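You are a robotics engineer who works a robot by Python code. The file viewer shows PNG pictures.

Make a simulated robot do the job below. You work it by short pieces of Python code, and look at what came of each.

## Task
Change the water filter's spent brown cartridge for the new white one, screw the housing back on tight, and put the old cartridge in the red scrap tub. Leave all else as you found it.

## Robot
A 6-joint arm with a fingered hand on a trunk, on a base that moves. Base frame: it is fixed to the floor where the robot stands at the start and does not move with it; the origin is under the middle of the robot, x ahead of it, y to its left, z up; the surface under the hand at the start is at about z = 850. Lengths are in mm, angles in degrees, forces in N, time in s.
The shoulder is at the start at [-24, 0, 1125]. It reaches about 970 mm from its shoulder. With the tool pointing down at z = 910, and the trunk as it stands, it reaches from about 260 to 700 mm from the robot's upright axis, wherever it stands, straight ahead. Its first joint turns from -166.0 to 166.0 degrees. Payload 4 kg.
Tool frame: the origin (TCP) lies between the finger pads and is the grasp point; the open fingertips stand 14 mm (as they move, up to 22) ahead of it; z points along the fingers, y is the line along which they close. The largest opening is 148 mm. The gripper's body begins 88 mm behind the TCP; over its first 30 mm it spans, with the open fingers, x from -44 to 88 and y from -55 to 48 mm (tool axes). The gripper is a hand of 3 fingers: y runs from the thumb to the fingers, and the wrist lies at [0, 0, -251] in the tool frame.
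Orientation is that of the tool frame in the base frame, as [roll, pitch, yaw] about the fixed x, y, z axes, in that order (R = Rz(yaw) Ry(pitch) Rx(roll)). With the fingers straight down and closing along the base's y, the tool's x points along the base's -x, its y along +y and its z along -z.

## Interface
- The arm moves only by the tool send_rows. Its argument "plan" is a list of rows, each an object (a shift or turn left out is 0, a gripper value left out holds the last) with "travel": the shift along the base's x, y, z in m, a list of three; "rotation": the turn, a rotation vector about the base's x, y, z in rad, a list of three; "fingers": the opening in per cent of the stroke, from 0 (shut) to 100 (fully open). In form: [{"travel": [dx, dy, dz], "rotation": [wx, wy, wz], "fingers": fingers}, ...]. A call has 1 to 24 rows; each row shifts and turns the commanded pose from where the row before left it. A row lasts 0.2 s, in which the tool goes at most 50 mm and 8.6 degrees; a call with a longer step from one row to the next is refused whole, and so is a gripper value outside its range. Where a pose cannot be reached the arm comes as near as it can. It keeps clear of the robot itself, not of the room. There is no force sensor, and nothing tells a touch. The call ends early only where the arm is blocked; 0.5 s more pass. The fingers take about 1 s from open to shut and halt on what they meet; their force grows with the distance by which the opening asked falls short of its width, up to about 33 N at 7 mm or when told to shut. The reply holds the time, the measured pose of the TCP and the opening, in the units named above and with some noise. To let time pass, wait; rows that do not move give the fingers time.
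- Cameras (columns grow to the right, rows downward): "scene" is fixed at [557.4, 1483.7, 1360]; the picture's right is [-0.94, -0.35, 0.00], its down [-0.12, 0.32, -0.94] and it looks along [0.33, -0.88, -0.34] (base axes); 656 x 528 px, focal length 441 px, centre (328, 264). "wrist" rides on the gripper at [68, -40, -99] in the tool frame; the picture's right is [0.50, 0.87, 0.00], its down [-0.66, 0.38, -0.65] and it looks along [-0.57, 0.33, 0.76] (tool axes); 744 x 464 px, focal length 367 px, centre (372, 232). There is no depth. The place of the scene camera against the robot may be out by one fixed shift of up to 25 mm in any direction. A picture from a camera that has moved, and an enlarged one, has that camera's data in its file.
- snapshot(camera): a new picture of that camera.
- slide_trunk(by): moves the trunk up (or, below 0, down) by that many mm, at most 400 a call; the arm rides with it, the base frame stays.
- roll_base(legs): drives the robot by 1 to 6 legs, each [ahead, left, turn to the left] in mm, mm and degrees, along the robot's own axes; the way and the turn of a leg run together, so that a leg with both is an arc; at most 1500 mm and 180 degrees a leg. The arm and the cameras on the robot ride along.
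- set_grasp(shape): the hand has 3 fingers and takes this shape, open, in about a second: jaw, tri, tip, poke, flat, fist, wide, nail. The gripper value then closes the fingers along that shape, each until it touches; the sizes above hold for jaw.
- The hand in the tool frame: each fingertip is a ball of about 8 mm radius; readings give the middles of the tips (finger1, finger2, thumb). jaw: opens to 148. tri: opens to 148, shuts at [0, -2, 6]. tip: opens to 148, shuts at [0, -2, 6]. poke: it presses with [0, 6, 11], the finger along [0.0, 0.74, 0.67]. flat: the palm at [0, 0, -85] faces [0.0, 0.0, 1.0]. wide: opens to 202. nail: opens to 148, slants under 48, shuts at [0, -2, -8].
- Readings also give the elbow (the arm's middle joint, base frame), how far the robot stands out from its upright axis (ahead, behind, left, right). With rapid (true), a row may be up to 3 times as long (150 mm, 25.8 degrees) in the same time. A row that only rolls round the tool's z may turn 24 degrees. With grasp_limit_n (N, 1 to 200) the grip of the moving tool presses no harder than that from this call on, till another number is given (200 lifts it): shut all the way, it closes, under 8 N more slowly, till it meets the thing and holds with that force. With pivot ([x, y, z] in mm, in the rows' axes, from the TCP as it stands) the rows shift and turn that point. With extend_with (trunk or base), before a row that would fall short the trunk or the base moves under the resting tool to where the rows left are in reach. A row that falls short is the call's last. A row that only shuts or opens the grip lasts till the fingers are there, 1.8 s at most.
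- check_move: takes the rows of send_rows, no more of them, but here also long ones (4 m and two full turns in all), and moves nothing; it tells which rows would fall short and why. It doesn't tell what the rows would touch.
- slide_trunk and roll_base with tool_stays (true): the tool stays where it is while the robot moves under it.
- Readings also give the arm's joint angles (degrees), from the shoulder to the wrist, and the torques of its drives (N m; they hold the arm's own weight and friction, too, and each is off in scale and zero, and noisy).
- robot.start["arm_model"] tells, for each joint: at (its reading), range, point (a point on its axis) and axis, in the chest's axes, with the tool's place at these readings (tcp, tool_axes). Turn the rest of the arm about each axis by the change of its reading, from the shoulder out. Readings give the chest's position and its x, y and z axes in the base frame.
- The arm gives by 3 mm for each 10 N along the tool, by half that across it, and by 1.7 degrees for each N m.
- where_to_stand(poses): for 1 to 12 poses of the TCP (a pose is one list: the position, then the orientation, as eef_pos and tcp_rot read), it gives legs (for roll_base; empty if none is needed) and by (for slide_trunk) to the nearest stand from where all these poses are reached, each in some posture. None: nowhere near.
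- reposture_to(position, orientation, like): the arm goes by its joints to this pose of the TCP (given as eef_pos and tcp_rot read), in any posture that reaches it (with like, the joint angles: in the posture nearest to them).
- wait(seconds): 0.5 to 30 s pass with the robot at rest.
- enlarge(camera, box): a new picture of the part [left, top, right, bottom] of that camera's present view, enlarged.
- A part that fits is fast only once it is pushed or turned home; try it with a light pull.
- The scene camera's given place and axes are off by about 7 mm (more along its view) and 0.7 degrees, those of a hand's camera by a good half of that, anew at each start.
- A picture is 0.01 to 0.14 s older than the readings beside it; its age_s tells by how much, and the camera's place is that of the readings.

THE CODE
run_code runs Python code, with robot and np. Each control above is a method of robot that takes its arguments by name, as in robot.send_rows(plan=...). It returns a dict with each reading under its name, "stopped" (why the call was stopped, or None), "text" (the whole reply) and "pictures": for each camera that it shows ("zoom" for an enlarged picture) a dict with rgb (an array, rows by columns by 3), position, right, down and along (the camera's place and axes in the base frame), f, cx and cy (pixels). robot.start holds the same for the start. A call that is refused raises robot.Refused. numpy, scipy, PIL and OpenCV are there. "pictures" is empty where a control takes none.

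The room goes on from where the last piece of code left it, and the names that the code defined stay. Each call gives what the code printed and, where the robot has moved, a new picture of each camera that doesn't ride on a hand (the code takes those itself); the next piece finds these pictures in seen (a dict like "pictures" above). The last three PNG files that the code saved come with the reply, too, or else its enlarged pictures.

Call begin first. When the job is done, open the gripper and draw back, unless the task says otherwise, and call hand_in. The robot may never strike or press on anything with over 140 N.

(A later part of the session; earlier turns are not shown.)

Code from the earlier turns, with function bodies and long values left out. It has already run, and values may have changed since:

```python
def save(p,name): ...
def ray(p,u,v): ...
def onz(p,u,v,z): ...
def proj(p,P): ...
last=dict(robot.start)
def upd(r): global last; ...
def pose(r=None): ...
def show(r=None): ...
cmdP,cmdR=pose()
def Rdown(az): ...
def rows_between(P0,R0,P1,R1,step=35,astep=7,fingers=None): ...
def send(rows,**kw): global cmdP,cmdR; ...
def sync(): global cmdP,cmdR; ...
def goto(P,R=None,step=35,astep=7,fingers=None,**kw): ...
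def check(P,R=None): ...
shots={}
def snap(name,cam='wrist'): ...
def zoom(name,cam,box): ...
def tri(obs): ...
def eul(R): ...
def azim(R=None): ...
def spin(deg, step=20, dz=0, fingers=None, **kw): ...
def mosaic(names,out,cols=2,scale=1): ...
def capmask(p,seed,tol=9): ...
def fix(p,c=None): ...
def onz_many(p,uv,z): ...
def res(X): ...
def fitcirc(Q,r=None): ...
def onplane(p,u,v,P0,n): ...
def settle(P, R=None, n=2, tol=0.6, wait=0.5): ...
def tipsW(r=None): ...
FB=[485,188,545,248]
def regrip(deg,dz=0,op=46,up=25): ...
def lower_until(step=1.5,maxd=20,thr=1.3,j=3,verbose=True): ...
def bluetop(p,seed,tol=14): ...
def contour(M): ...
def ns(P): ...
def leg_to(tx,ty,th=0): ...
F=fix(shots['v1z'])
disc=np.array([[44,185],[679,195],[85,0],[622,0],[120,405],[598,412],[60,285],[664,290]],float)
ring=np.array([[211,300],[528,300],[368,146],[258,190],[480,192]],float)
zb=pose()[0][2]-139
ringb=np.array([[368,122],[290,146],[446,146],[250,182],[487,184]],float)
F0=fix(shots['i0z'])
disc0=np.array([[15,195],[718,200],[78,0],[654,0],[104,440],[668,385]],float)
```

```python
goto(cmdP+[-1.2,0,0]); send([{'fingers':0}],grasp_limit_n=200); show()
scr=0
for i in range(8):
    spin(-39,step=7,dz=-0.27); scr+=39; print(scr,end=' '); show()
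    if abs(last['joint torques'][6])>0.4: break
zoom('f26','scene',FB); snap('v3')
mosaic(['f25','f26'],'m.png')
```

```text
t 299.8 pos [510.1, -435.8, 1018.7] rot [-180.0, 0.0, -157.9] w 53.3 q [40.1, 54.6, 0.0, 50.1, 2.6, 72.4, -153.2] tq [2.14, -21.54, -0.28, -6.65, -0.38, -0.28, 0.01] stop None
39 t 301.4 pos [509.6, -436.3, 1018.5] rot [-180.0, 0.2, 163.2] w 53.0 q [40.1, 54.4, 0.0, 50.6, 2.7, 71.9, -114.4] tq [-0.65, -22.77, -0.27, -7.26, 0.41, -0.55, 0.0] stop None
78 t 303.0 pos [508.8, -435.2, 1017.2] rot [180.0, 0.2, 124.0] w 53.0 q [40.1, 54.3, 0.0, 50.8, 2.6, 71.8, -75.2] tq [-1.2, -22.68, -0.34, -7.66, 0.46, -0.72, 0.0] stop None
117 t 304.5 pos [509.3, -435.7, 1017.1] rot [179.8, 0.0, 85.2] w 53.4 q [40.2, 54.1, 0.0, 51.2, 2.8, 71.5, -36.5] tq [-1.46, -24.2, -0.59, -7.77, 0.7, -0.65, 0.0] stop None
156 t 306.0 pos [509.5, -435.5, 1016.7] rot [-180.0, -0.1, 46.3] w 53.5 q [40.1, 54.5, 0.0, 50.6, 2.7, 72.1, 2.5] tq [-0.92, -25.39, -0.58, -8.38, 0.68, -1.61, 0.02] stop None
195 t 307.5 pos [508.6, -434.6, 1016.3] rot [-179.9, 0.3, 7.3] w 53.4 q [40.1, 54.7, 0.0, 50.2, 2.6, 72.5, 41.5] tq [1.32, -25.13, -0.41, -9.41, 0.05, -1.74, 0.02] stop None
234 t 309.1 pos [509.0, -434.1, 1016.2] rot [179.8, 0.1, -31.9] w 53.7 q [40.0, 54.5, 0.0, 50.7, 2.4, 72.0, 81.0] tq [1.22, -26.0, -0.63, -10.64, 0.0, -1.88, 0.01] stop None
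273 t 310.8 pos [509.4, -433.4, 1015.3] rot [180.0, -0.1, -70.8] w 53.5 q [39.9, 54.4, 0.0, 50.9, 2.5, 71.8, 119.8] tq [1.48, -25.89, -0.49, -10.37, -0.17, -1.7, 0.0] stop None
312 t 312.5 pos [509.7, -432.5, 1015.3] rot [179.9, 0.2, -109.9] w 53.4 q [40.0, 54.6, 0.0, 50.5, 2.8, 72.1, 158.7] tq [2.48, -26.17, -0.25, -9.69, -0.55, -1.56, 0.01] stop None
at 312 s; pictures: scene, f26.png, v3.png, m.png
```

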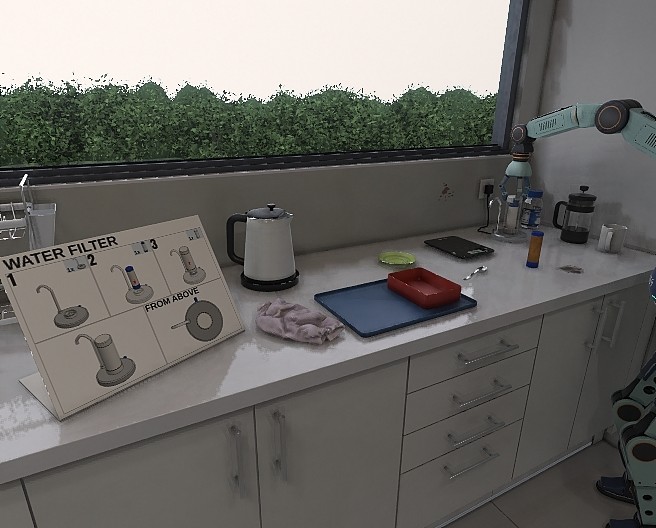

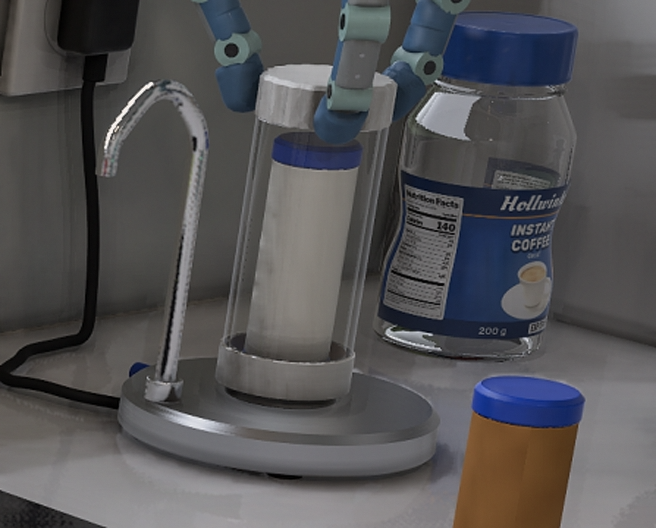

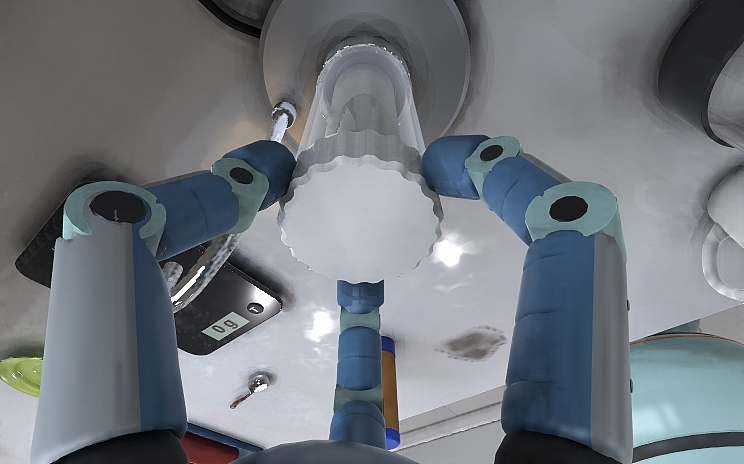

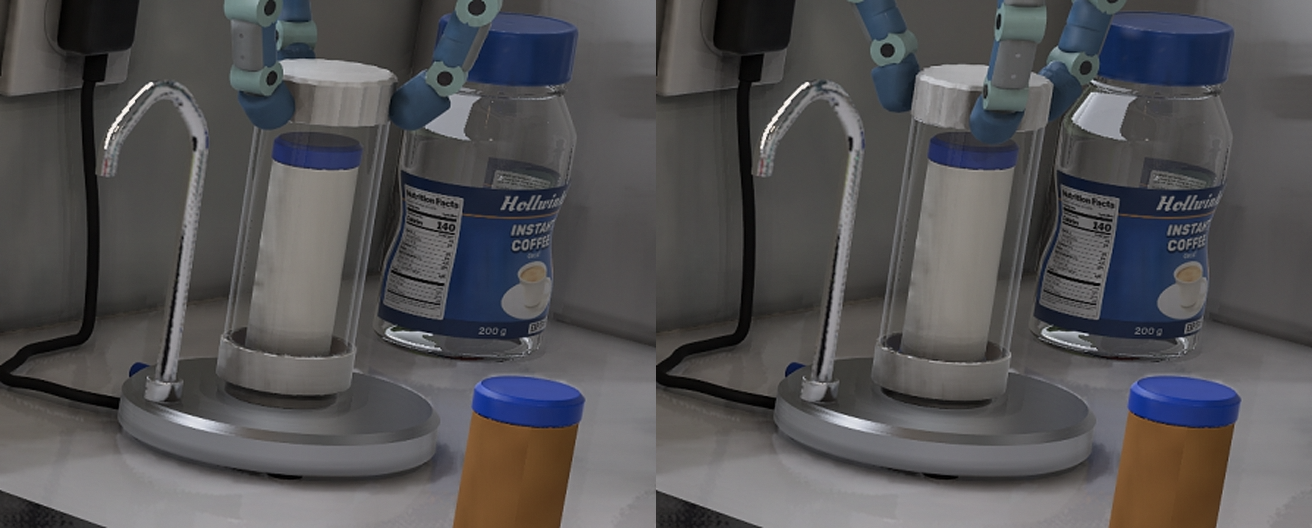

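```python
send([{'fingers':46}]); send([{},{}]); show()
goto(cmdP+[-1.0,0.5,0])
regrip(312,dz=1.0)
for i in range(8):
    spin(-39,step=7,dz=-0.27); scr+=39; print(scr,end=' '); show()
    if abs(last['joint torques'][6])>0.4: break
zoom('f27','scene',FB); snap('v4')
mosaic(['f26','f27'],'m.png'); print(cmdP)
```

```text
t 314.0 pos [510.1, -434.5, 1015.1] rot [-179.9, 0.1, -109.9] w 68.2 q [40.1, 54.6, 0.0, 50.6, 2.7, 71.8, 158.7] tq [0.82, -25.21, -0.35, -7.64, 0.0, -0.06, -0.04] stop None
t 320.6 pos [508.1, -434.8, 1016.2] rot [179.8, -0.1, -158.0] w 68.2 q [40.1, 54.4, 0.0, 50.9, 2.8, 71.9, -153.3] tq [0.81, -25.16, -0.13, -7.26, -0.03, -0.12, 0.01] stop None
t 322.4 pos [508.9, -435.1, 1014.5] rot [179.8, 0.0, -158.0] w 52.1 q [40.2, 54.4, 0.0, 51.0, 2.8, 71.8, -153.3] tq [-0.37, -26.12, -0.46, -8.12, 0.23, 0.07, -0.1] stop None
351 t 324.0 pos [508.4, -433.3, 1016.0] rot [179.9, 0.2, 162.9] w 52.1 q [40.2, 53.8, 0.0, 52.1, 2.8, 70.9, -114.3] tq [1.02, -29.07, -0.42, -10.79, -0.08, -0.51, 0.01] stop None
390 t 325.5 pos [506.8, -434.1, 1014.2] rot [179.9, 0.0, 123.9] w 52.0 q [40.2, 54.0, 0.0, 51.8, 2.8, 71.3, -75.2] tq [0.88, -29.91, -0.63, -10.27, 0.1, -0.87, -0.02] stop None
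429 t 327.0 pos [508.8, -434.3, 1014.3] rot [-180.0, -0.1, 84.8] w 52.0 q [40.1, 54.2, 0.0, 51.5, 2.9, 71.5, -36.2] tq [1.92, -29.36, -0.39, -11.34, -0.33, -1.11, -0.04] stop None
468 t 328.5 pos [508.5, -433.9, 1014.5] rot [-179.9, 0.0, 46.1] w 52.1 q [40.1, 54.2, 0.0, 51.5, 2.8, 71.4, 2.7] tq [3.73, -29.1, -0.43, -10.98, -0.62, -0.76, 0.0] stop None
507 t 330.1 pos [509.0, -434.4, 1014.2] rot [-180.0, 0.1, 7.0] w 52.5 q [40.0, 54.3, 0.0, 51.2, 2.7, 71.5, 41.9] tq [2.65, -30.4, -0.38, -10.98, -0.5, -0.21, 0.01] stop None
546 t 331.6 pos [511.1, -434.7, 1012.4] rot [180.0, 0.1, -32.0] w 52.5 q [40.0, 54.4, 0.0, 51.2, 2.7, 71.5, 80.8] tq [2.28, -30.55, -0.32, -10.1, -0.47, 0.31, -0.03] stop None
585 t 333.2 pos [510.6, -435.2, 1012.1] rot [179.9, 0.2, -71.0] w 52.5 q [40.1, 54.4, 0.0, 51.2, 2.7, 71.5, 119.8] tq [1.78, -30.57, -0.4, -9.42, -0.31, 0.54, 0.04] stop None
624 t 334.7 pos [508.5, -435.5, 1012.6] rot [179.9, 0.2, -110.1] w 52.4 q [40.1, 54.4, 0.0, 51.1, 2.7, 71.6, 158.7] tq [-0.16, -32.91, -0.37, -11.44, 0.26, -0.06, -0.06] stop None
[ 508.16666667 -433.6        1012.68      ]
at 335 s; pictures: scene, f27.png, v4.png, m.png
```

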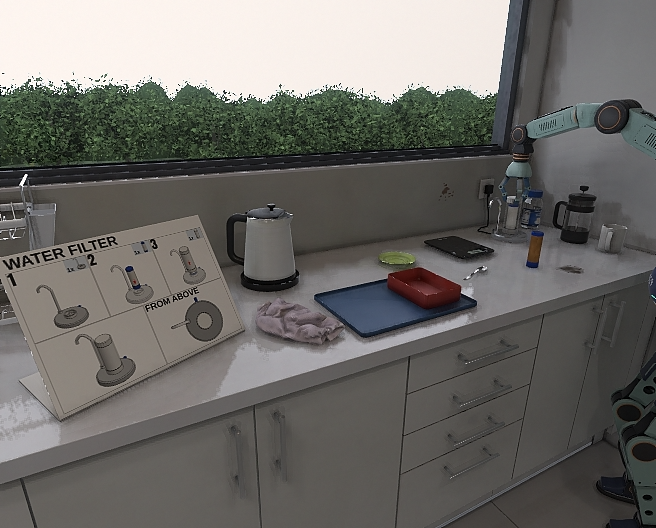

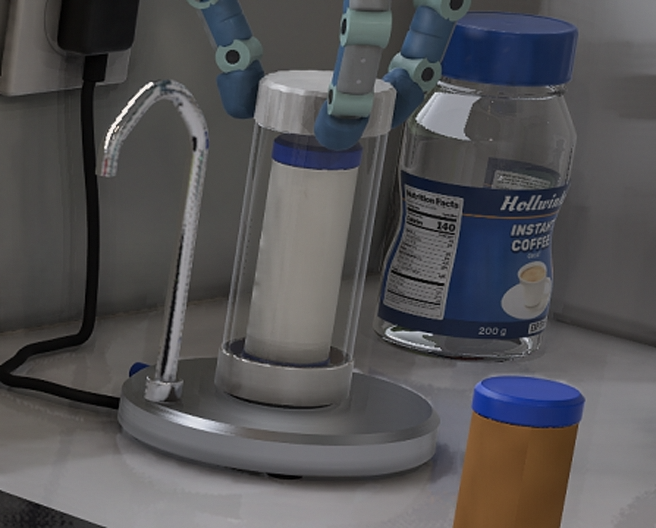

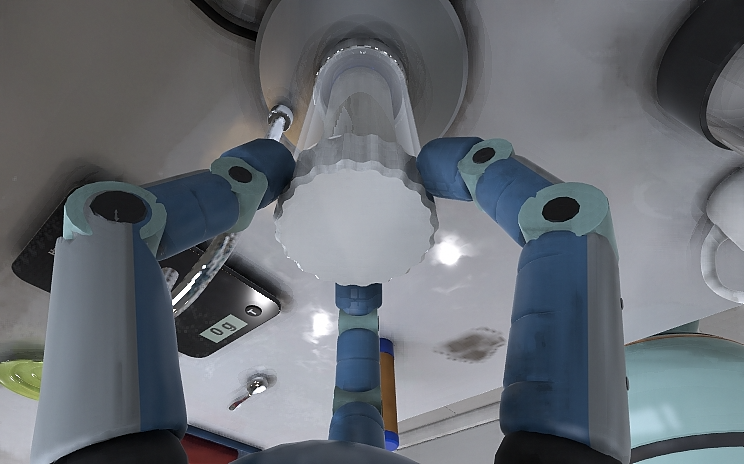

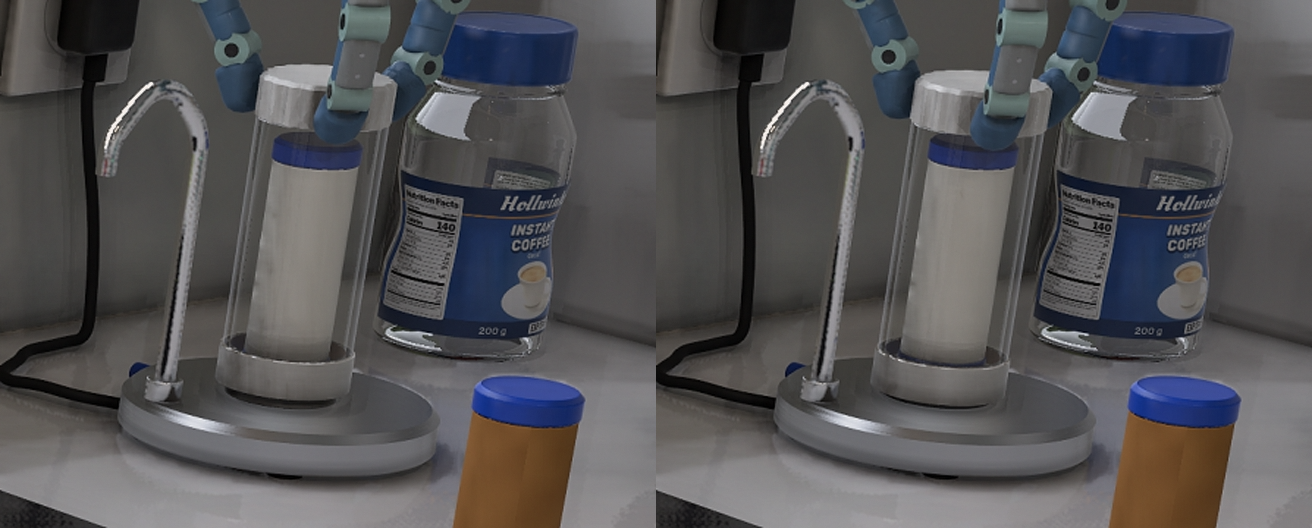

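```python
regrip(312,dz=0.8)
goto(cmdP+[0,0,-1.5])
for i in range(5):
    spin(-39,step=7,dz=-0.27); scr+=39; print(scr,end=' '); show()
    if abs(last['joint torques'][6])>0.25: break
for i in range(14):
    if abs(last['joint torques'][6])>0.3: break
    spin(-8,step=4,dz=-0.05); scr+=8; print(scr,end=' '); show()
zoom('f28','scene',FB); snap('v5')
mosaic(['f0','f28'],'m.png'); print(cmdP)
```

```text
t 341.6 pos [509.1, -434.4, 1017.6] rot [180.0, 0.0, -157.7] w 67.7 q [40.1, 54.3, 0.0, 50.8, 2.7, 71.9, -153.5] tq [0.57, -25.44, -0.47, -7.28, -0.07, -0.17, -0.04] stop None
t 343.5 pos [507.5, -435.3, 1016.3] rot [179.9, 0.0, -157.7] w 52.4 q [40.1, 54.3, 0.0, 50.8, 2.7, 71.9, -153.4] tq [-0.73, -27.2, -0.43, -8.52, 0.36, 0.05, -0.04] stop None
663 t 345.5 pos [507.3, -434.0, 1015.8] rot [-180.0, 0.0, 163.1] w 52.7 q [40.1, 54.2, 0.0, 51.3, 2.6, 71.6, -114.4] tq [-0.11, -24.86, -0.5, -7.98, 0.31, -0.11, 0.03] stop None
702 t 347.0 pos [507.2, -433.5, 1015.5] rot [-179.9, 0.1, 123.9] w 52.8 q [40.1, 54.1, 0.0, 51.5, 2.6, 71.3, -75.1] tq [-0.25, -25.64, -0.84, -9.18, 0.17, -1.05, -0.04] stop None
741 t 348.6 pos [509.5, -433.2, 1015.1] rot [-180.0, -0.2, 85.0] w 52.8 q [40.1, 54.2, 0.0, 51.4, 2.9, 71.6, -36.3] tq [1.39, -25.55, -0.52, -8.39, -0.12, -0.68, 0.04] stop None
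780 t 350.1 pos [508.9, -434.0, 1014.8] rot [-179.8, -0.2, 46.1] w 52.7 q [40.1, 54.2, 0.0, 51.4, 2.9, 71.5, 2.6] tq [2.58, -26.24, -0.4, -8.95, -0.51, -0.31, -0.01] stop None
819 t 351.6 pos [509.4, -434.2, 1014.4] rot [-179.8, -0.2, 7.1] w 52.8 q [40.1, 54.2, 0.0, 51.4, 2.8, 71.4, 41.7] tq [2.51, -26.38, -0.4, -8.39, -0.51, 0.03, -0.03] stop None
827 t 352.3 pos [509.4, -434.3, 1014.4] rot [-179.9, -0.1, -0.6] w 52.8 q [40.1, 54.1, 0.0, 51.5, 2.8, 71.3, 49.4] tq [2.73, -26.12, -0.6, -8.27, -0.54, 0.25, 0.06] stop None
835 t 352.9 pos [511.1, -432.0, 1015.0] rot [-179.9, -0.1, -8.6] w 52.8 q [40.1, 54.2, 0.0, 51.4, 2.8, 71.4, 57.4] tq [2.76, -26.74, -0.6, -8.02, -0.63, 0.11, -0.03] stop None
843 t 353.7 pos [511.1, -432.1, 1014.9] rot [-180.0, -0.1, -16.9] w 52.8 q [40.1, 54.3, 0.0, 51.3, 2.8, 71.4, 65.6] tq [2.25, -26.94, -0.24, -8.02, -0.61, 0.19, 0.0] stop None
851 t 354.6 pos [511.1, -432.2, 1014.9] rot [-180.0, -0.2, -24.7] w 52.8 q [40.1, 54.2, 0.0, 51.4, 2.8, 71.3, 73.5] tq [2.57, -25.95, -0.41, -8.54, -0.56, 0.32, -0.01] stop None
859 t 355.4 pos [511.2, -432.4, 1014.8] rot [-179.9, -0.1, -32.9] w 52.8 q [40.1, 54.2, 0.0, 51.4, 2.7, 71.3, 81.7] tq [2.59, -26.24, -0.58, -8.49, -0.54, 0.25, -0.01] stop None
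867 t 356.2 pos [511.2, -432.5, 1014.7] rot [-179.9, -0.1, -41.0] w 52.8 q [40.1, 54.3, 0.0, 51.3, 2.7, 71.3, 89.8] tq [2.54, -26.16, -0.41, -8.18, -0.51, 0.2, -0.01] stop None
875 t 356.9 pos [510.9, -434.0, 1014.1] rot [-180.0, -0.1, -48.9] w 52.8 q [40.1, 54.3, 0.0, 51.2, 2.7, 71.5, 97.6] tq [2.85, -27.65, -0.56, -9.37, -0.57, 0.19, -0.03] stop None
883 t 357.6 pos [510.9, -434.0, 1014.0] rot [-180.0, -0.1, -56.6] w 52.8 q [40.1, 54.4, 0.0, 51.1, 2.7, 71.5, 105.4] tq [2.89, -29.06, -0.6, -9.59, -0.46, -0.16, 0.1] stop None
891 t 358.5 pos [510.7, -434.0, 1014.0] rot [-179.9, 0.1, -64.3] w 52.8 q [40.1, 54.3, 0.0, 51.2, 2.7, 71.5, 113.1] tq [3.22, -27.55, -0.4, -8.91, -0.57, -0.23, 0.26] stop None
899 t 359.2 pos [510.5, -434.0, 1013.9] rot [180.0, 0.0, -72.3] w 52.7 q [40.1, 54.3, 0.0, 51.3, 2.7, 71.4, 121.0] tq [3.34, -28.91, -0.29, -9.13, -0.5, -0.02, 0.34] stop None
[ 508.16666667 -433.6        1010.13      ]
at 359 s; pictures: scene, f28.png, v5.png, m.png
```

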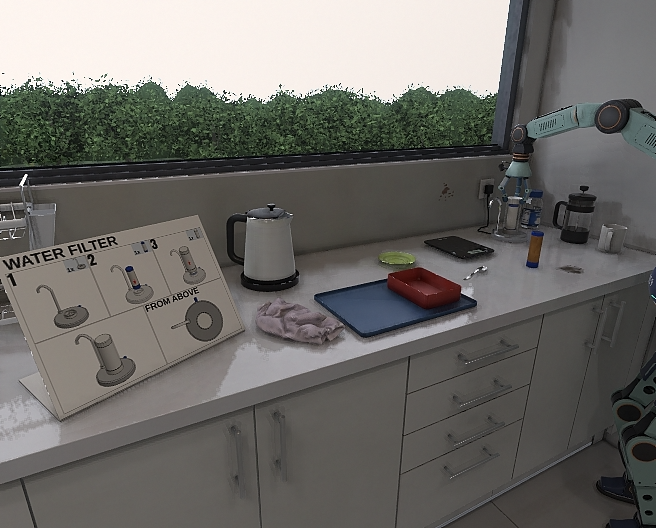

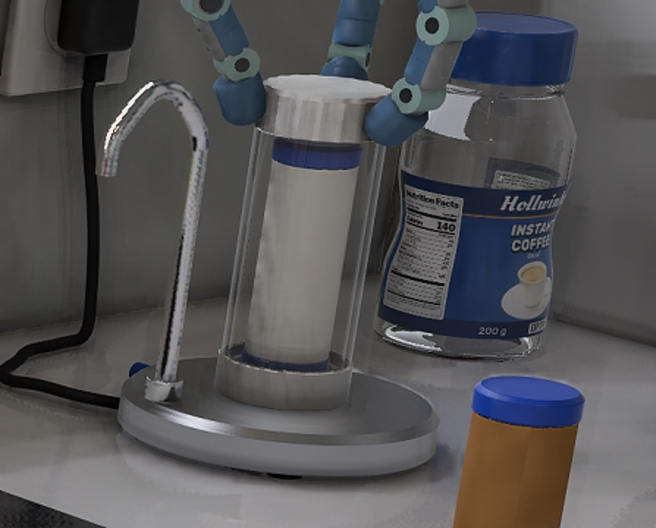

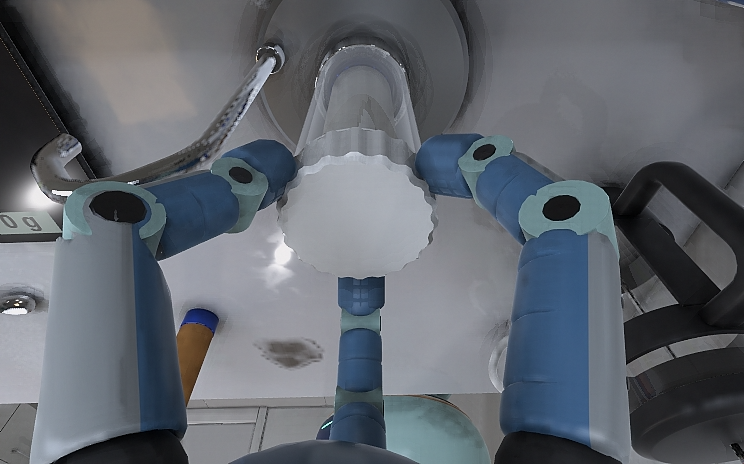

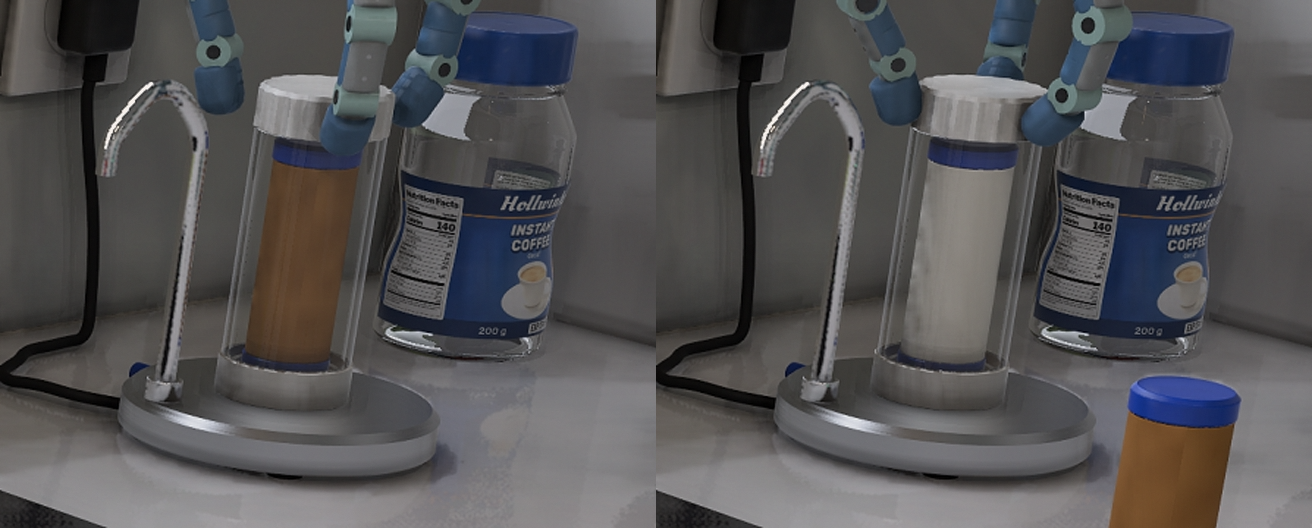

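```python
def tq7(n=3):
    return np.mean([last['joint torques'][6]]+[upd(robot.wait(seconds=0.5))['joint torques'][6] for _ in range(n-1)])
zoom('x0','wrist',[260,110,460,300])
for i in range(10):
    spin(-3,step=3); scr+=3; t=tq7(); print(scr,round(t,2),last['tcp_rot'],last['joint angles'][6],last['width'])
    if t>0.7: break
zoom('x1','wrist',[260,110,460,300]); zoom('f29','scene',FB)
mosaic(['x0','x1'],'m.png'); mosaic(['f28','f29'],'m2.png')
```

```text
902 0.28 [180.0, 0.0, -75.1] 124.0 52.7
905 0.61 [180.0, -0.1, -77.8] 126.6 52.7
908 0.48 [179.9, -0.1, -80.9] 129.8 52.7
911 0.56 [179.9, -0.2, -83.8] 132.9 52.3
914 0.47 [180.0, -0.2, -87.2] 136.0 52.3
917 0.39 [179.9, -0.1, -90.0] 139.0 52.6
920 0.45 [179.9, -0.1, -92.8] 141.7 52.3
923 0.47 [179.8, -0.1, -95.9] 144.8 52.2
926 0.44 [179.9, -0.1, -99.3] 148.1 51.9
929 0.47 [179.8, -0.2, -101.8] 150.8 52.1
at 376 s; pictures: scene, f29.png, m.png, m2.png
```

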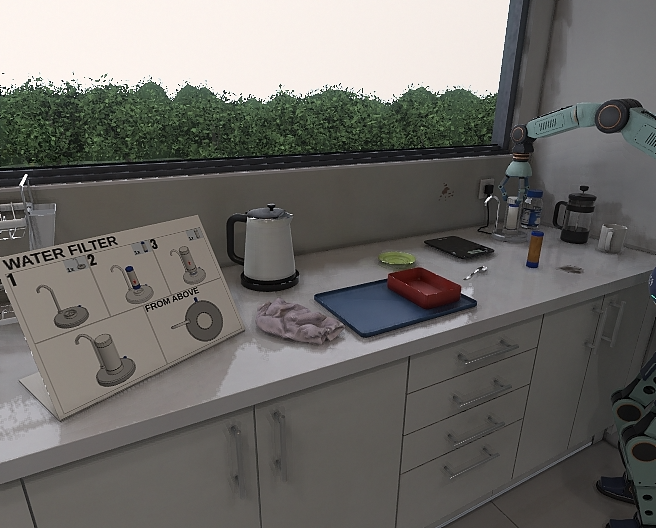

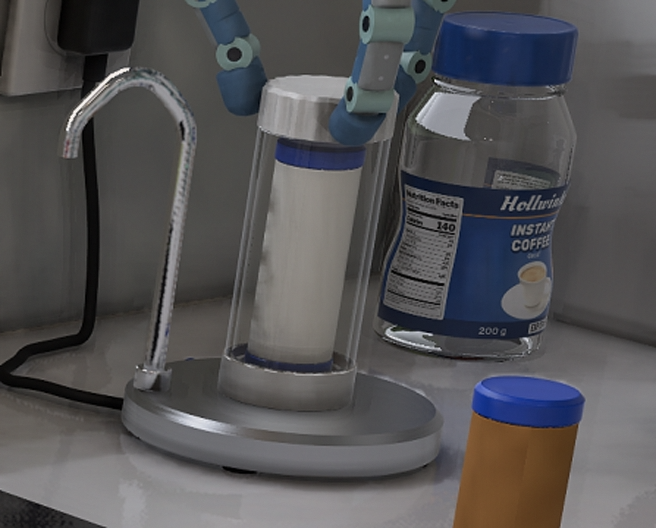

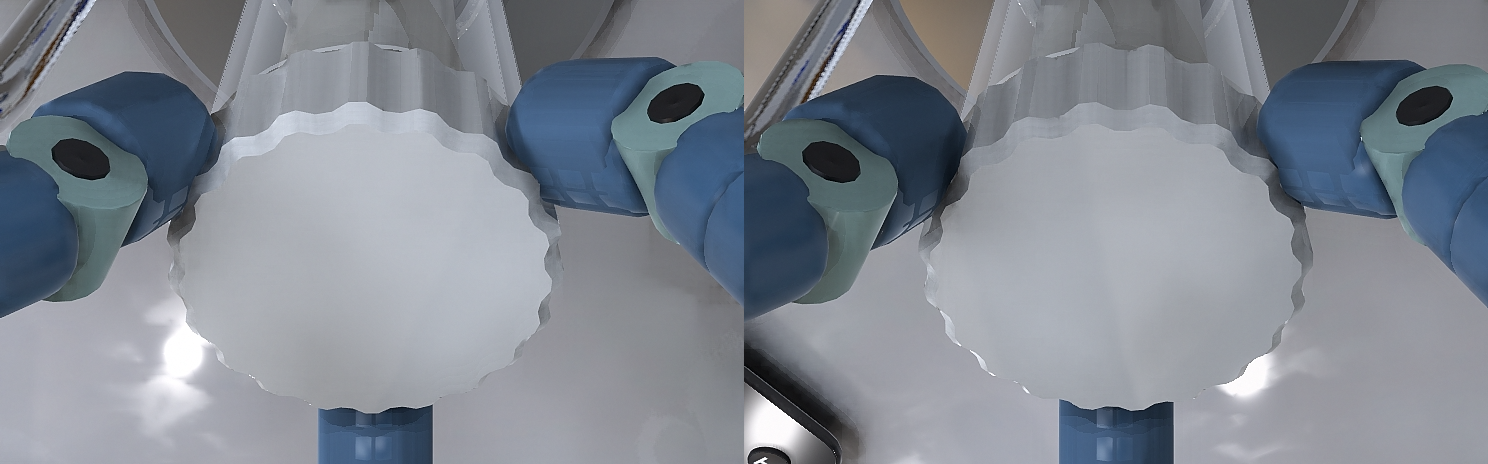

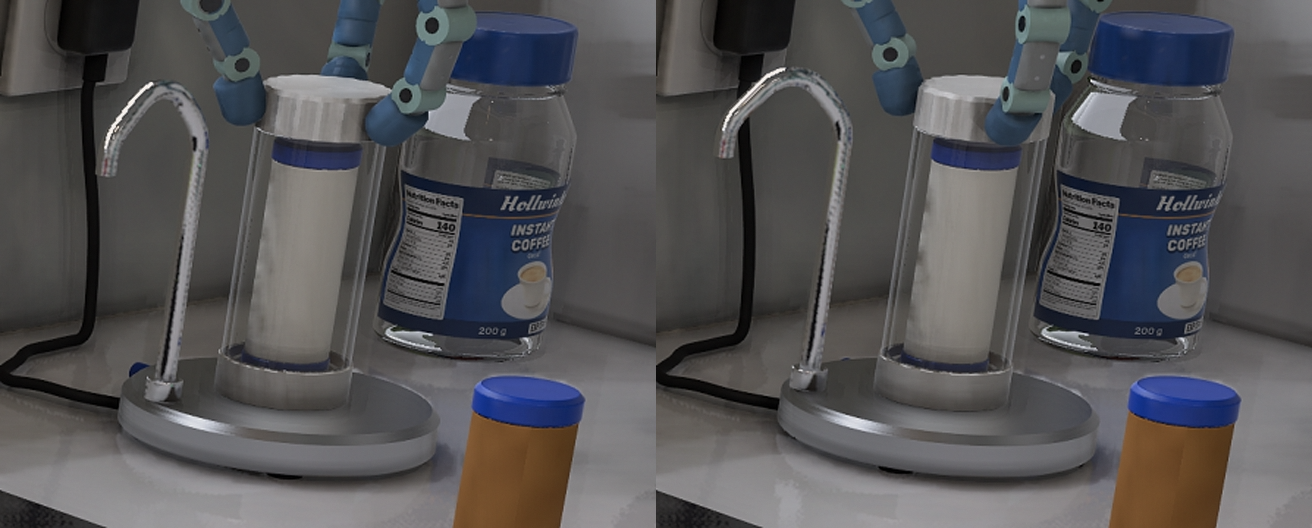

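```python
send([{'fingers':46}]); send([{},{}]); show()
goto(cmdP+[0,0,55],step=12); send([{},{}]); show()
spin(33+360-(azim()%360) if azim()%360>100 else 33-azim()); send([{},{}]); show(); print(azim())
snap('y0'); zoom('y0z','wrist',[260,0,620,280]); zoom('f30','scene',FB)
```

```text
t 378.2 pos [508.1, -435.1, 1015.6] rot [179.8, -0.2, -102.7] w 68.8 q [40.0, 54.2, 0.0, 51.2, 2.4, 71.7, 151.6] tq [0.63, -25.06, -0.4, -7.77, -0.02, -0.06, -0.05] stop None
t 380.1 pos [507.5, -434.2, 1069.4] rot [179.8, -0.2, -102.7] w 68.8 q [40.2, 52.1, 0.0, 46.3, 2.4, 78.7, 151.7] tq [0.67, -24.46, -0.34, -7.75, -0.05, -0.06, -0.03] stop None
t 383.5 pos [507.8, -434.6, 1069.5] rot [-179.9, 0.1, 123.0] w 68.8 q [40.3, 52.0, 0.0, 46.4, 2.6, 78.5, -74.0] tq [0.42, -24.72, -0.48, -7.68, -0.05, 0.0, 0.01] stop None
32.9999999999984
at 384 s; pictures: scene, y0.png, y0z.png, f30.png
```

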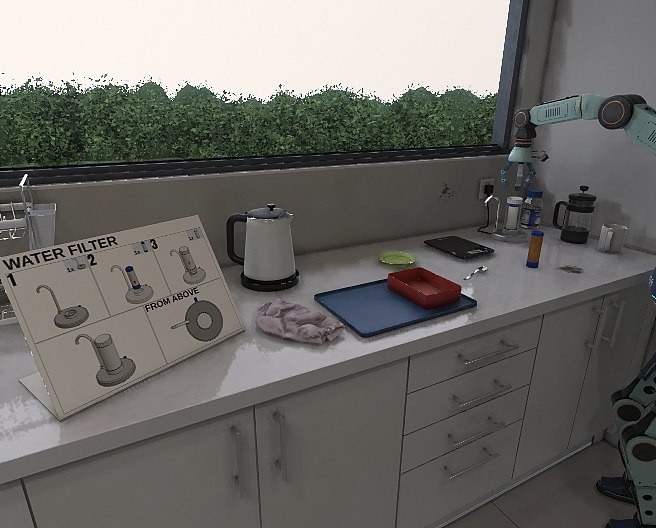

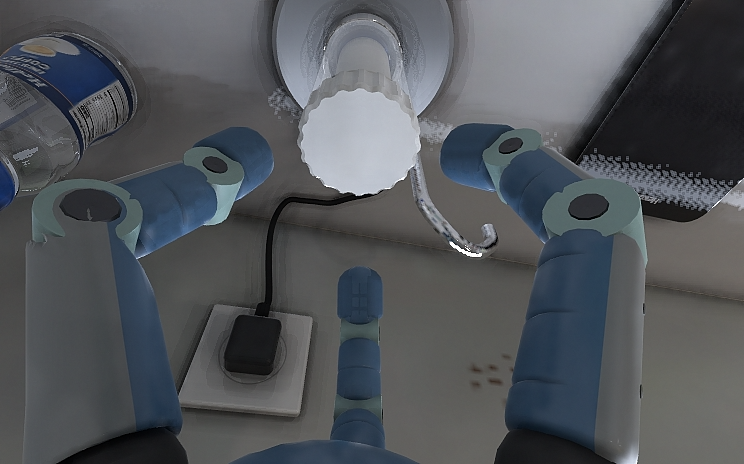

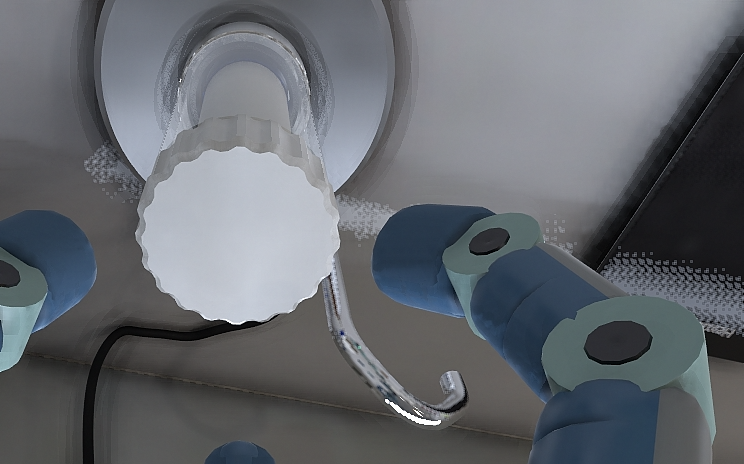

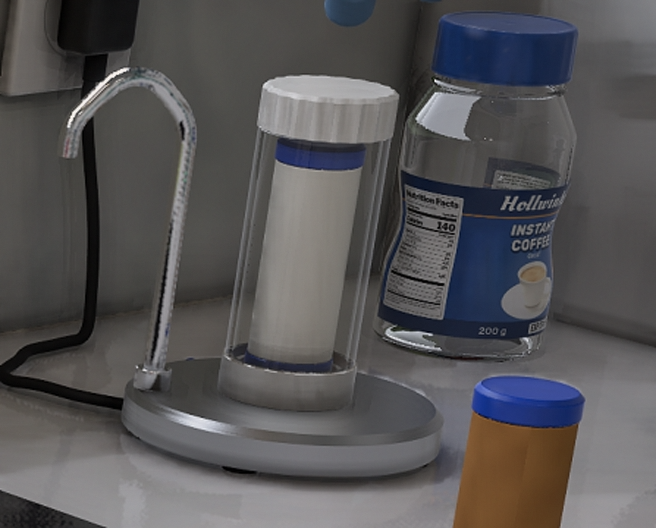

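```python
F=fix(shots['y0z'])
C=onz(F,238,237,1015.5); T=onz(F,450,374,981); print(C.round(1),T.round(1),np.degrees(np.arctan2(*(T-C)[1::-1])),np.hypot(*(T-C)[:2]))
spin(-120); send([{},{}]); show()
print(settle([507.8,-434.3,1069]))
goto(cmdP+[0,0,-58],step=10); print(settle([507.8,-434.3,1010.5])); show(); snap('y1')
send([{'fingers':0}],grasp_limit_n=6); send([{},{}]); send([{'fingers':0},{},{}],grasp_limit_n=200); show(); print(last['fingertips'])
zoom('f31','scene',FB)
for i in range(8):
    goto(cmdP+[0,0,1.2]); send([{}]); print(round(cmdP[2],1),last['eef_pos'],last['joint torques'],last['width'])
zoom('f32','scene',FB); snap('y2')
mosaic(['f31','f32'],'m.png'); mosaic(['y1','y2'],'m2.png')
```

```text
[ 504.2 -433.5 1015.5] [ 612.7 -392.9  981. ] 20.487876133981768 115.80624792099854
t 385.6 pos [509.1, -433.1, 1070.9] rot [-180.0, -0.1, 3.2] w 68.8 q [40.3, 52.1, 0.0, 46.3, 2.7, 78.7, 45.7] tq [0.68, -24.93, -0.5, -7.71, 0.0, -0.03, -0.08] stop None
[-0.2         0.43333333 -0.23333333]
[-1.06666667  0.7         1.03333333]
t 392.7 pos [506.1, -434.5, 1011.3] rot [-180.0, -0.1, 3.2] w 68.8 q [40.2, 54.0, 0.0, 52.5, 2.8, 70.5, 45.4] tq [0.45, -25.02, -0.26, -7.47, -0.01, -0.03, 0.0] stop None
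t 395.7 pos [506.8, -434.0, 1010.0] rot [-180.0, -0.1, 3.2] w 53.7 q [40.2, 54.0, 0.0, 52.6, 2.8, 70.4, 45.3] tq [0.51, -27.11, -0.45, -8.99, 0.14, -0.27, -0.02] stop None
[[29.1, 16.3, 5.4], [-28.3, 15.9, 5.0], [0.1, -34.1, 4.8]]
1007.4 [506.8, -434.1, 1010.1] [0.6, -28.42, -0.38, -9.91, 0.13, -0.34, -0.04] 53.7
1008.6 [506.8, -434.1, 1010.3] [0.95, -30.63, -0.66, -11.18, 0.12, -0.52, -0.02] 53.7
1009.8 [506.9, -434.2, 1010.5] [0.9, -34.08, -0.49, -12.85, 0.13, -0.74, 0.04] 53.7
1011.0 [507.3, -434.6, 1011.4] [0.87, -35.31, -0.69, -14.08, 0.18, -0.66, 0.02] 53.7
1012.2 [507.4, -434.8, 1011.5] [1.05, -35.3, -0.31, -13.99, 0.17, -0.67, -0.04] 53.7
1013.4 [507.3, -435.3, 1012.0] [1.68, -38.44, -0.47, -15.55, 0.08, -0.29, -0.03] 53.7
1014.6 [507.3, -435.6, 1012.1] [1.69, -40.08, -0.49, -15.43, -0.09, -0.24, 0.01] 53.6
1015.8 [507.7, -435.6, 1011.7] [1.31, -40.59, -0.5, -15.96, 0.08, -0.06, -0.06] 53.6
at 402 s; pictures: scene, y2.png, m.png, m2.png
```

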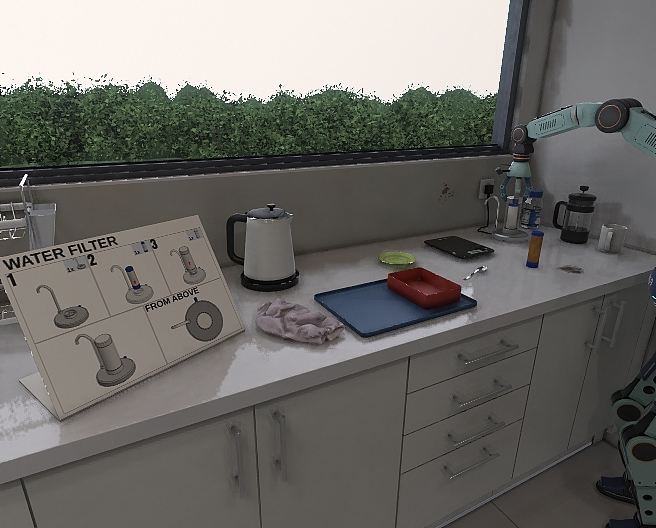

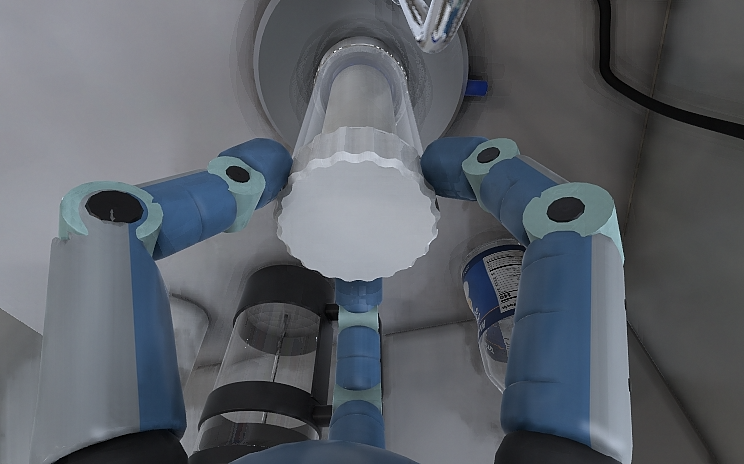

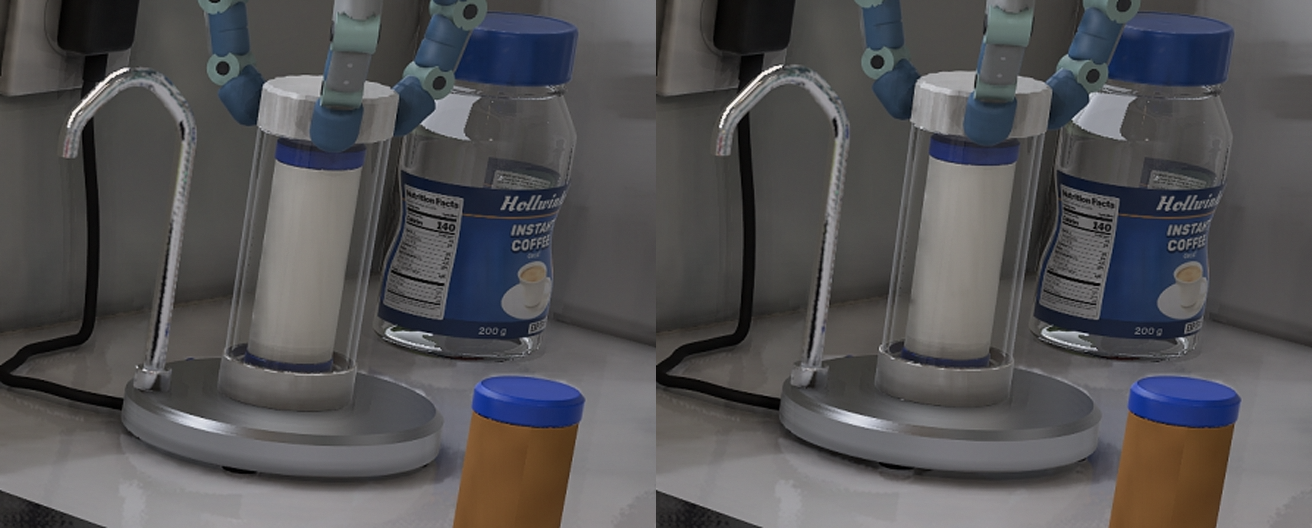

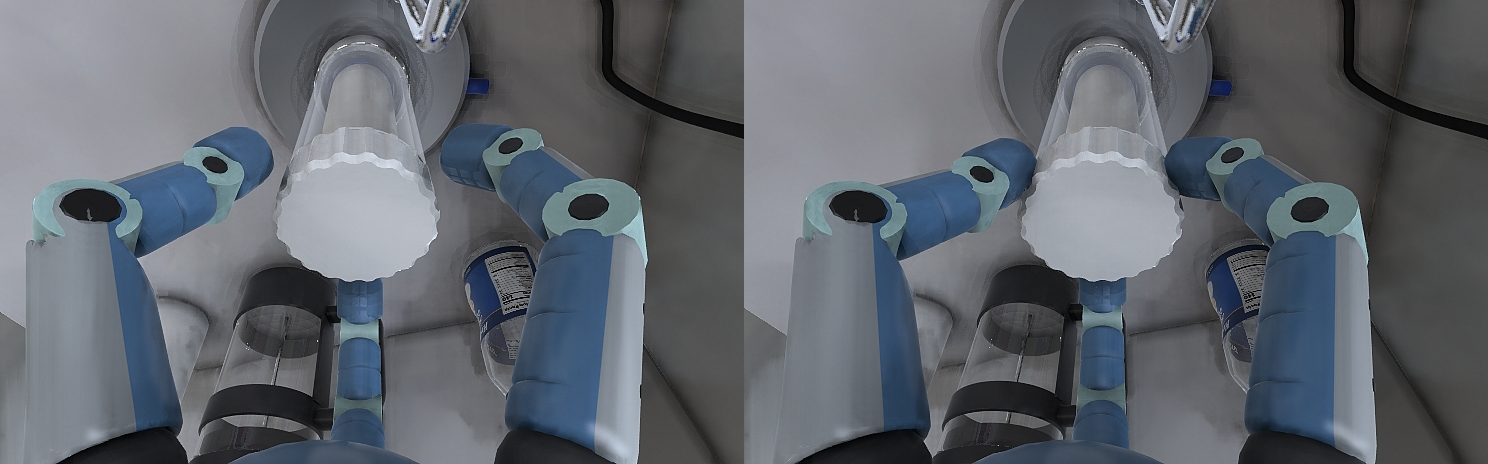

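```python
goto(cmdP+[0,0,2]); send([{}]); show()
for i in range(5):
    spin(4,step=2); print(last['eef_pos'],last['tcp_rot'],last['joint torques'])
    if last['joint torques'][6]<-0.22: print('torque'); break
zoom('f33','scene',FB); snap('y3')
mosaic(['f28','f33'],'m.png'); mosaic(['y2','y3'],'m2.png')
```

```text
t 402.6 pos [508.0, -435.6, 1015.6] rot [-180.0, 0.2, 3.2] w 53.7 q [40.2, 53.9, 0.0, 51.7, 2.6, 71.5, 45.4] tq [1.26, -40.08, -0.58, -15.91, 0.09, -0.02, -0.04] stop None
[508.3, -435.3, 1016.1] [-179.7, 0.1, 7.0] [1.27, -40.63, -0.52, -15.59, 0.19, -0.09, -0.09]
[508.4, -436.2, 1016.4] [-179.9, 0.1, 11.0] [1.56, -40.59, -0.54, -15.54, 0.0, -0.05, -0.03]
[508.9, -434.6, 1015.7] [-179.7, 0.1, 14.9] [1.7, -40.72, -0.58, -15.15, 0.05, 0.04, -0.02]
[508.3, -435.9, 1015.8] [179.9, 0.0, 19.0] [1.02, -40.6, -0.3, -15.9, 0.07, 0.0, -0.01]
[508.1, -435.4, 1015.3] [-179.8, 0.1, 22.8] [1.38, -40.9, -0.49, -15.67, 0.1, -0.06, -0.08]
at 408 s; pictures: scene, y3.png, m.png, m2.png
```

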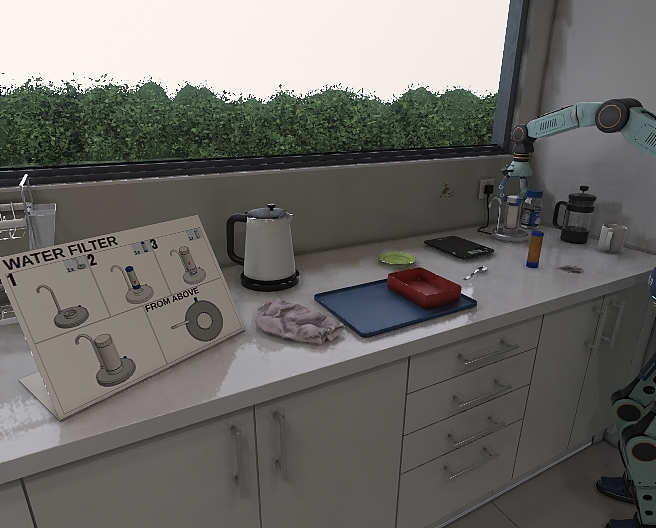

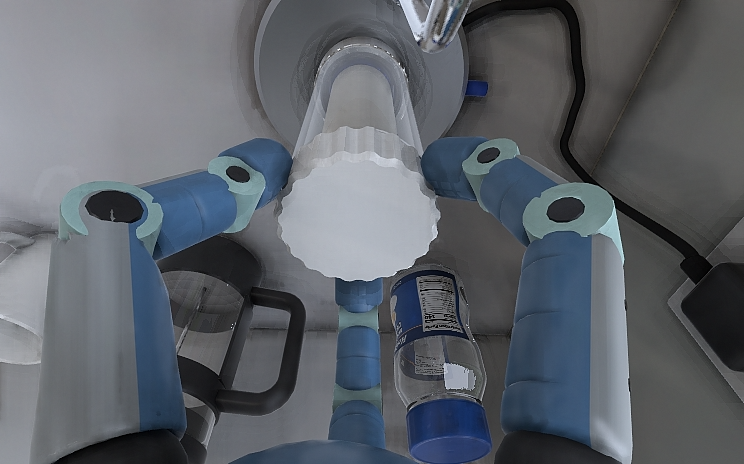

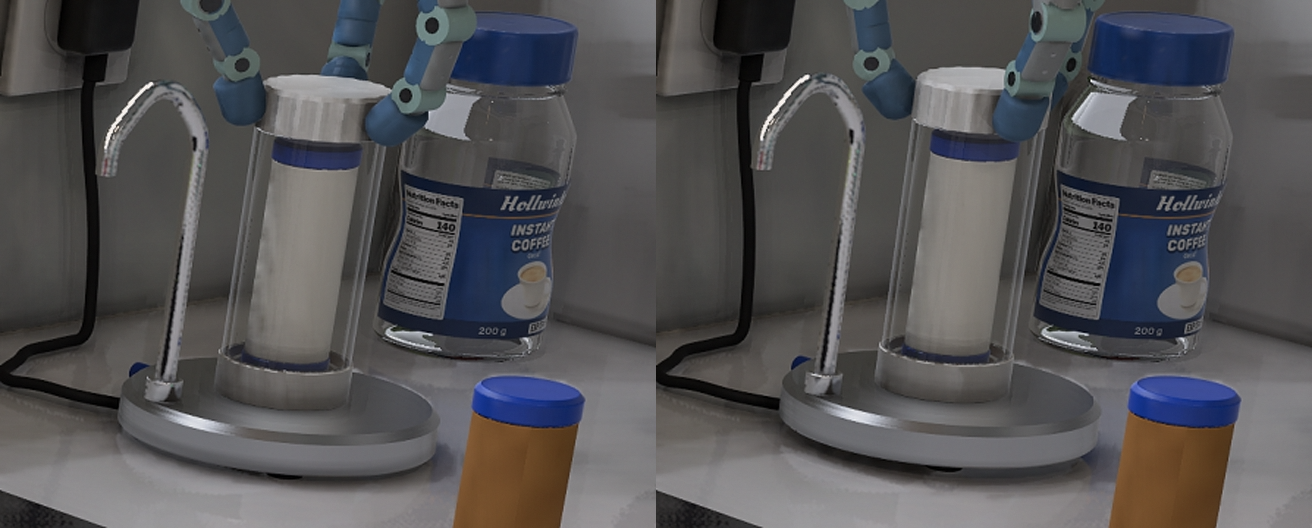

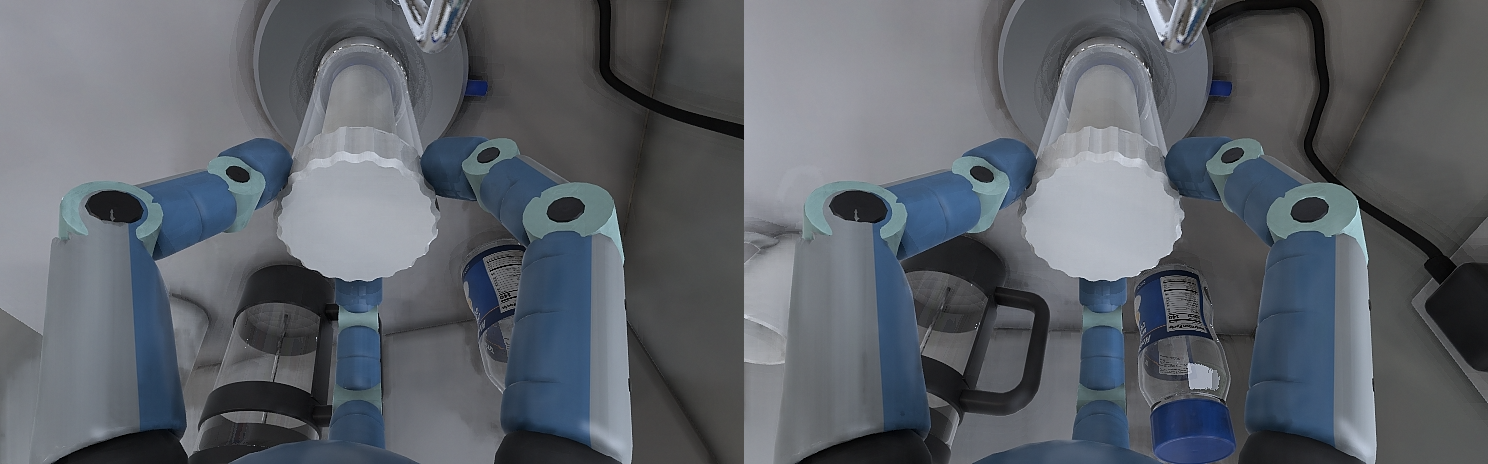

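```python
goto(cmdP+[1,0,0])
for i in range(16):
    goto(cmdP+[0,0,-1.2]); send([{}]); print(round(cmdP[2],1),last['eef_pos'],last['joint torques'])
    if last['joint torques'][3]>-4.5: break
zoom('f34','scene',FB); snap('y4')
for i in range(4):
    spin(-1.2,step=2); t=tq7(); print(round(t,2),last['tcp_rot'],last['joint angles'][6])
    if t>0.5: break
zoom('f35','scene',FB); snap('y5')
mosaic(['f0','f34','f35'],'m.png',cols=3); mosaic(['y4','y5'],'m2.png')
```

```text
1016.6 [508.5, -434.9, 1014.4] [1.86, -39.96, -0.5, -15.57, 0.13, 0.09, -0.09]
1015.4 [509.6, -433.6, 1013.5] [1.42, -40.36, -0.51, -16.01, 0.11, 0.02, -0.07]
1014.2 [508.9, -435.3, 1011.8] [1.29, -40.24, -0.7, -15.45, 0.04, -0.07, -0.02]
1013.0 [507.9, -434.2, 1010.8] [1.21, -39.03, -0.39, -14.87, 0.17, -0.1, -0.04]
1011.8 [507.9, -434.2, 1010.6] [0.28, -37.45, -0.4, -14.11, 0.45, -0.35, -0.04]
1010.6 [507.7, -434.2, 1010.4] [-0.17, -35.83, -0.51, -13.69, 0.55, -0.5, 0.0]
1009.4 [507.4, -434.8, 1012.4] [0.12, -35.47, -0.42, -13.87, 0.46, -0.6, -0.05]
1008.2 [507.7, -435.2, 1010.5] [-0.16, -34.01, -0.45, -12.83, 0.48, -0.78, -0.06]
1007.0 [507.5, -435.0, 1010.3] [0.02, -31.92, -0.45, -11.97, 0.4, -0.57, -0.01]
1005.8 [507.5, -435.1, 1010.2] [0.2, -31.08, -0.51, -11.32, 0.27, -0.95, -0.04]
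1004.6 [507.6, -435.1, 1010.2] [-0.65, -29.7, -0.33, -11.29, 0.53, -1.3, 0.05]
1003.4 [507.6, -435.1, 1010.0] [-1.22, -27.16, -0.61, -10.34, 0.63, -1.37, 0.01]
1002.2 [507.0, -435.8, 1009.9] [0.09, -25.7, -0.46, -9.32, 0.24, -1.04, -0.05]
1001.0 [507.0, -435.8, 1009.8] [0.14, -24.45, -0.55, -8.18, 0.17, -1.05, -0.1]
999.8 [507.1, -435.7, 1009.8] [-0.81, -25.0, -0.32, -8.59, 0.49, -1.37, -0.05]
998.6 [507.1, -435.7, 1009.7] [-1.33, -22.5, -0.54, -7.62, 0.61, -1.33, -0.02]
0.06 [179.7, 0.0, 21.9] 26.7
0.2 [179.7, -0.3, 21.5] 27.2
0.41 [179.9, -0.4, 20.5] 28.1
0.63 [179.8, -0.1, 19.7] 29.0
at 426 s; pictures: scene, y5.png, m.png, m2.png
```

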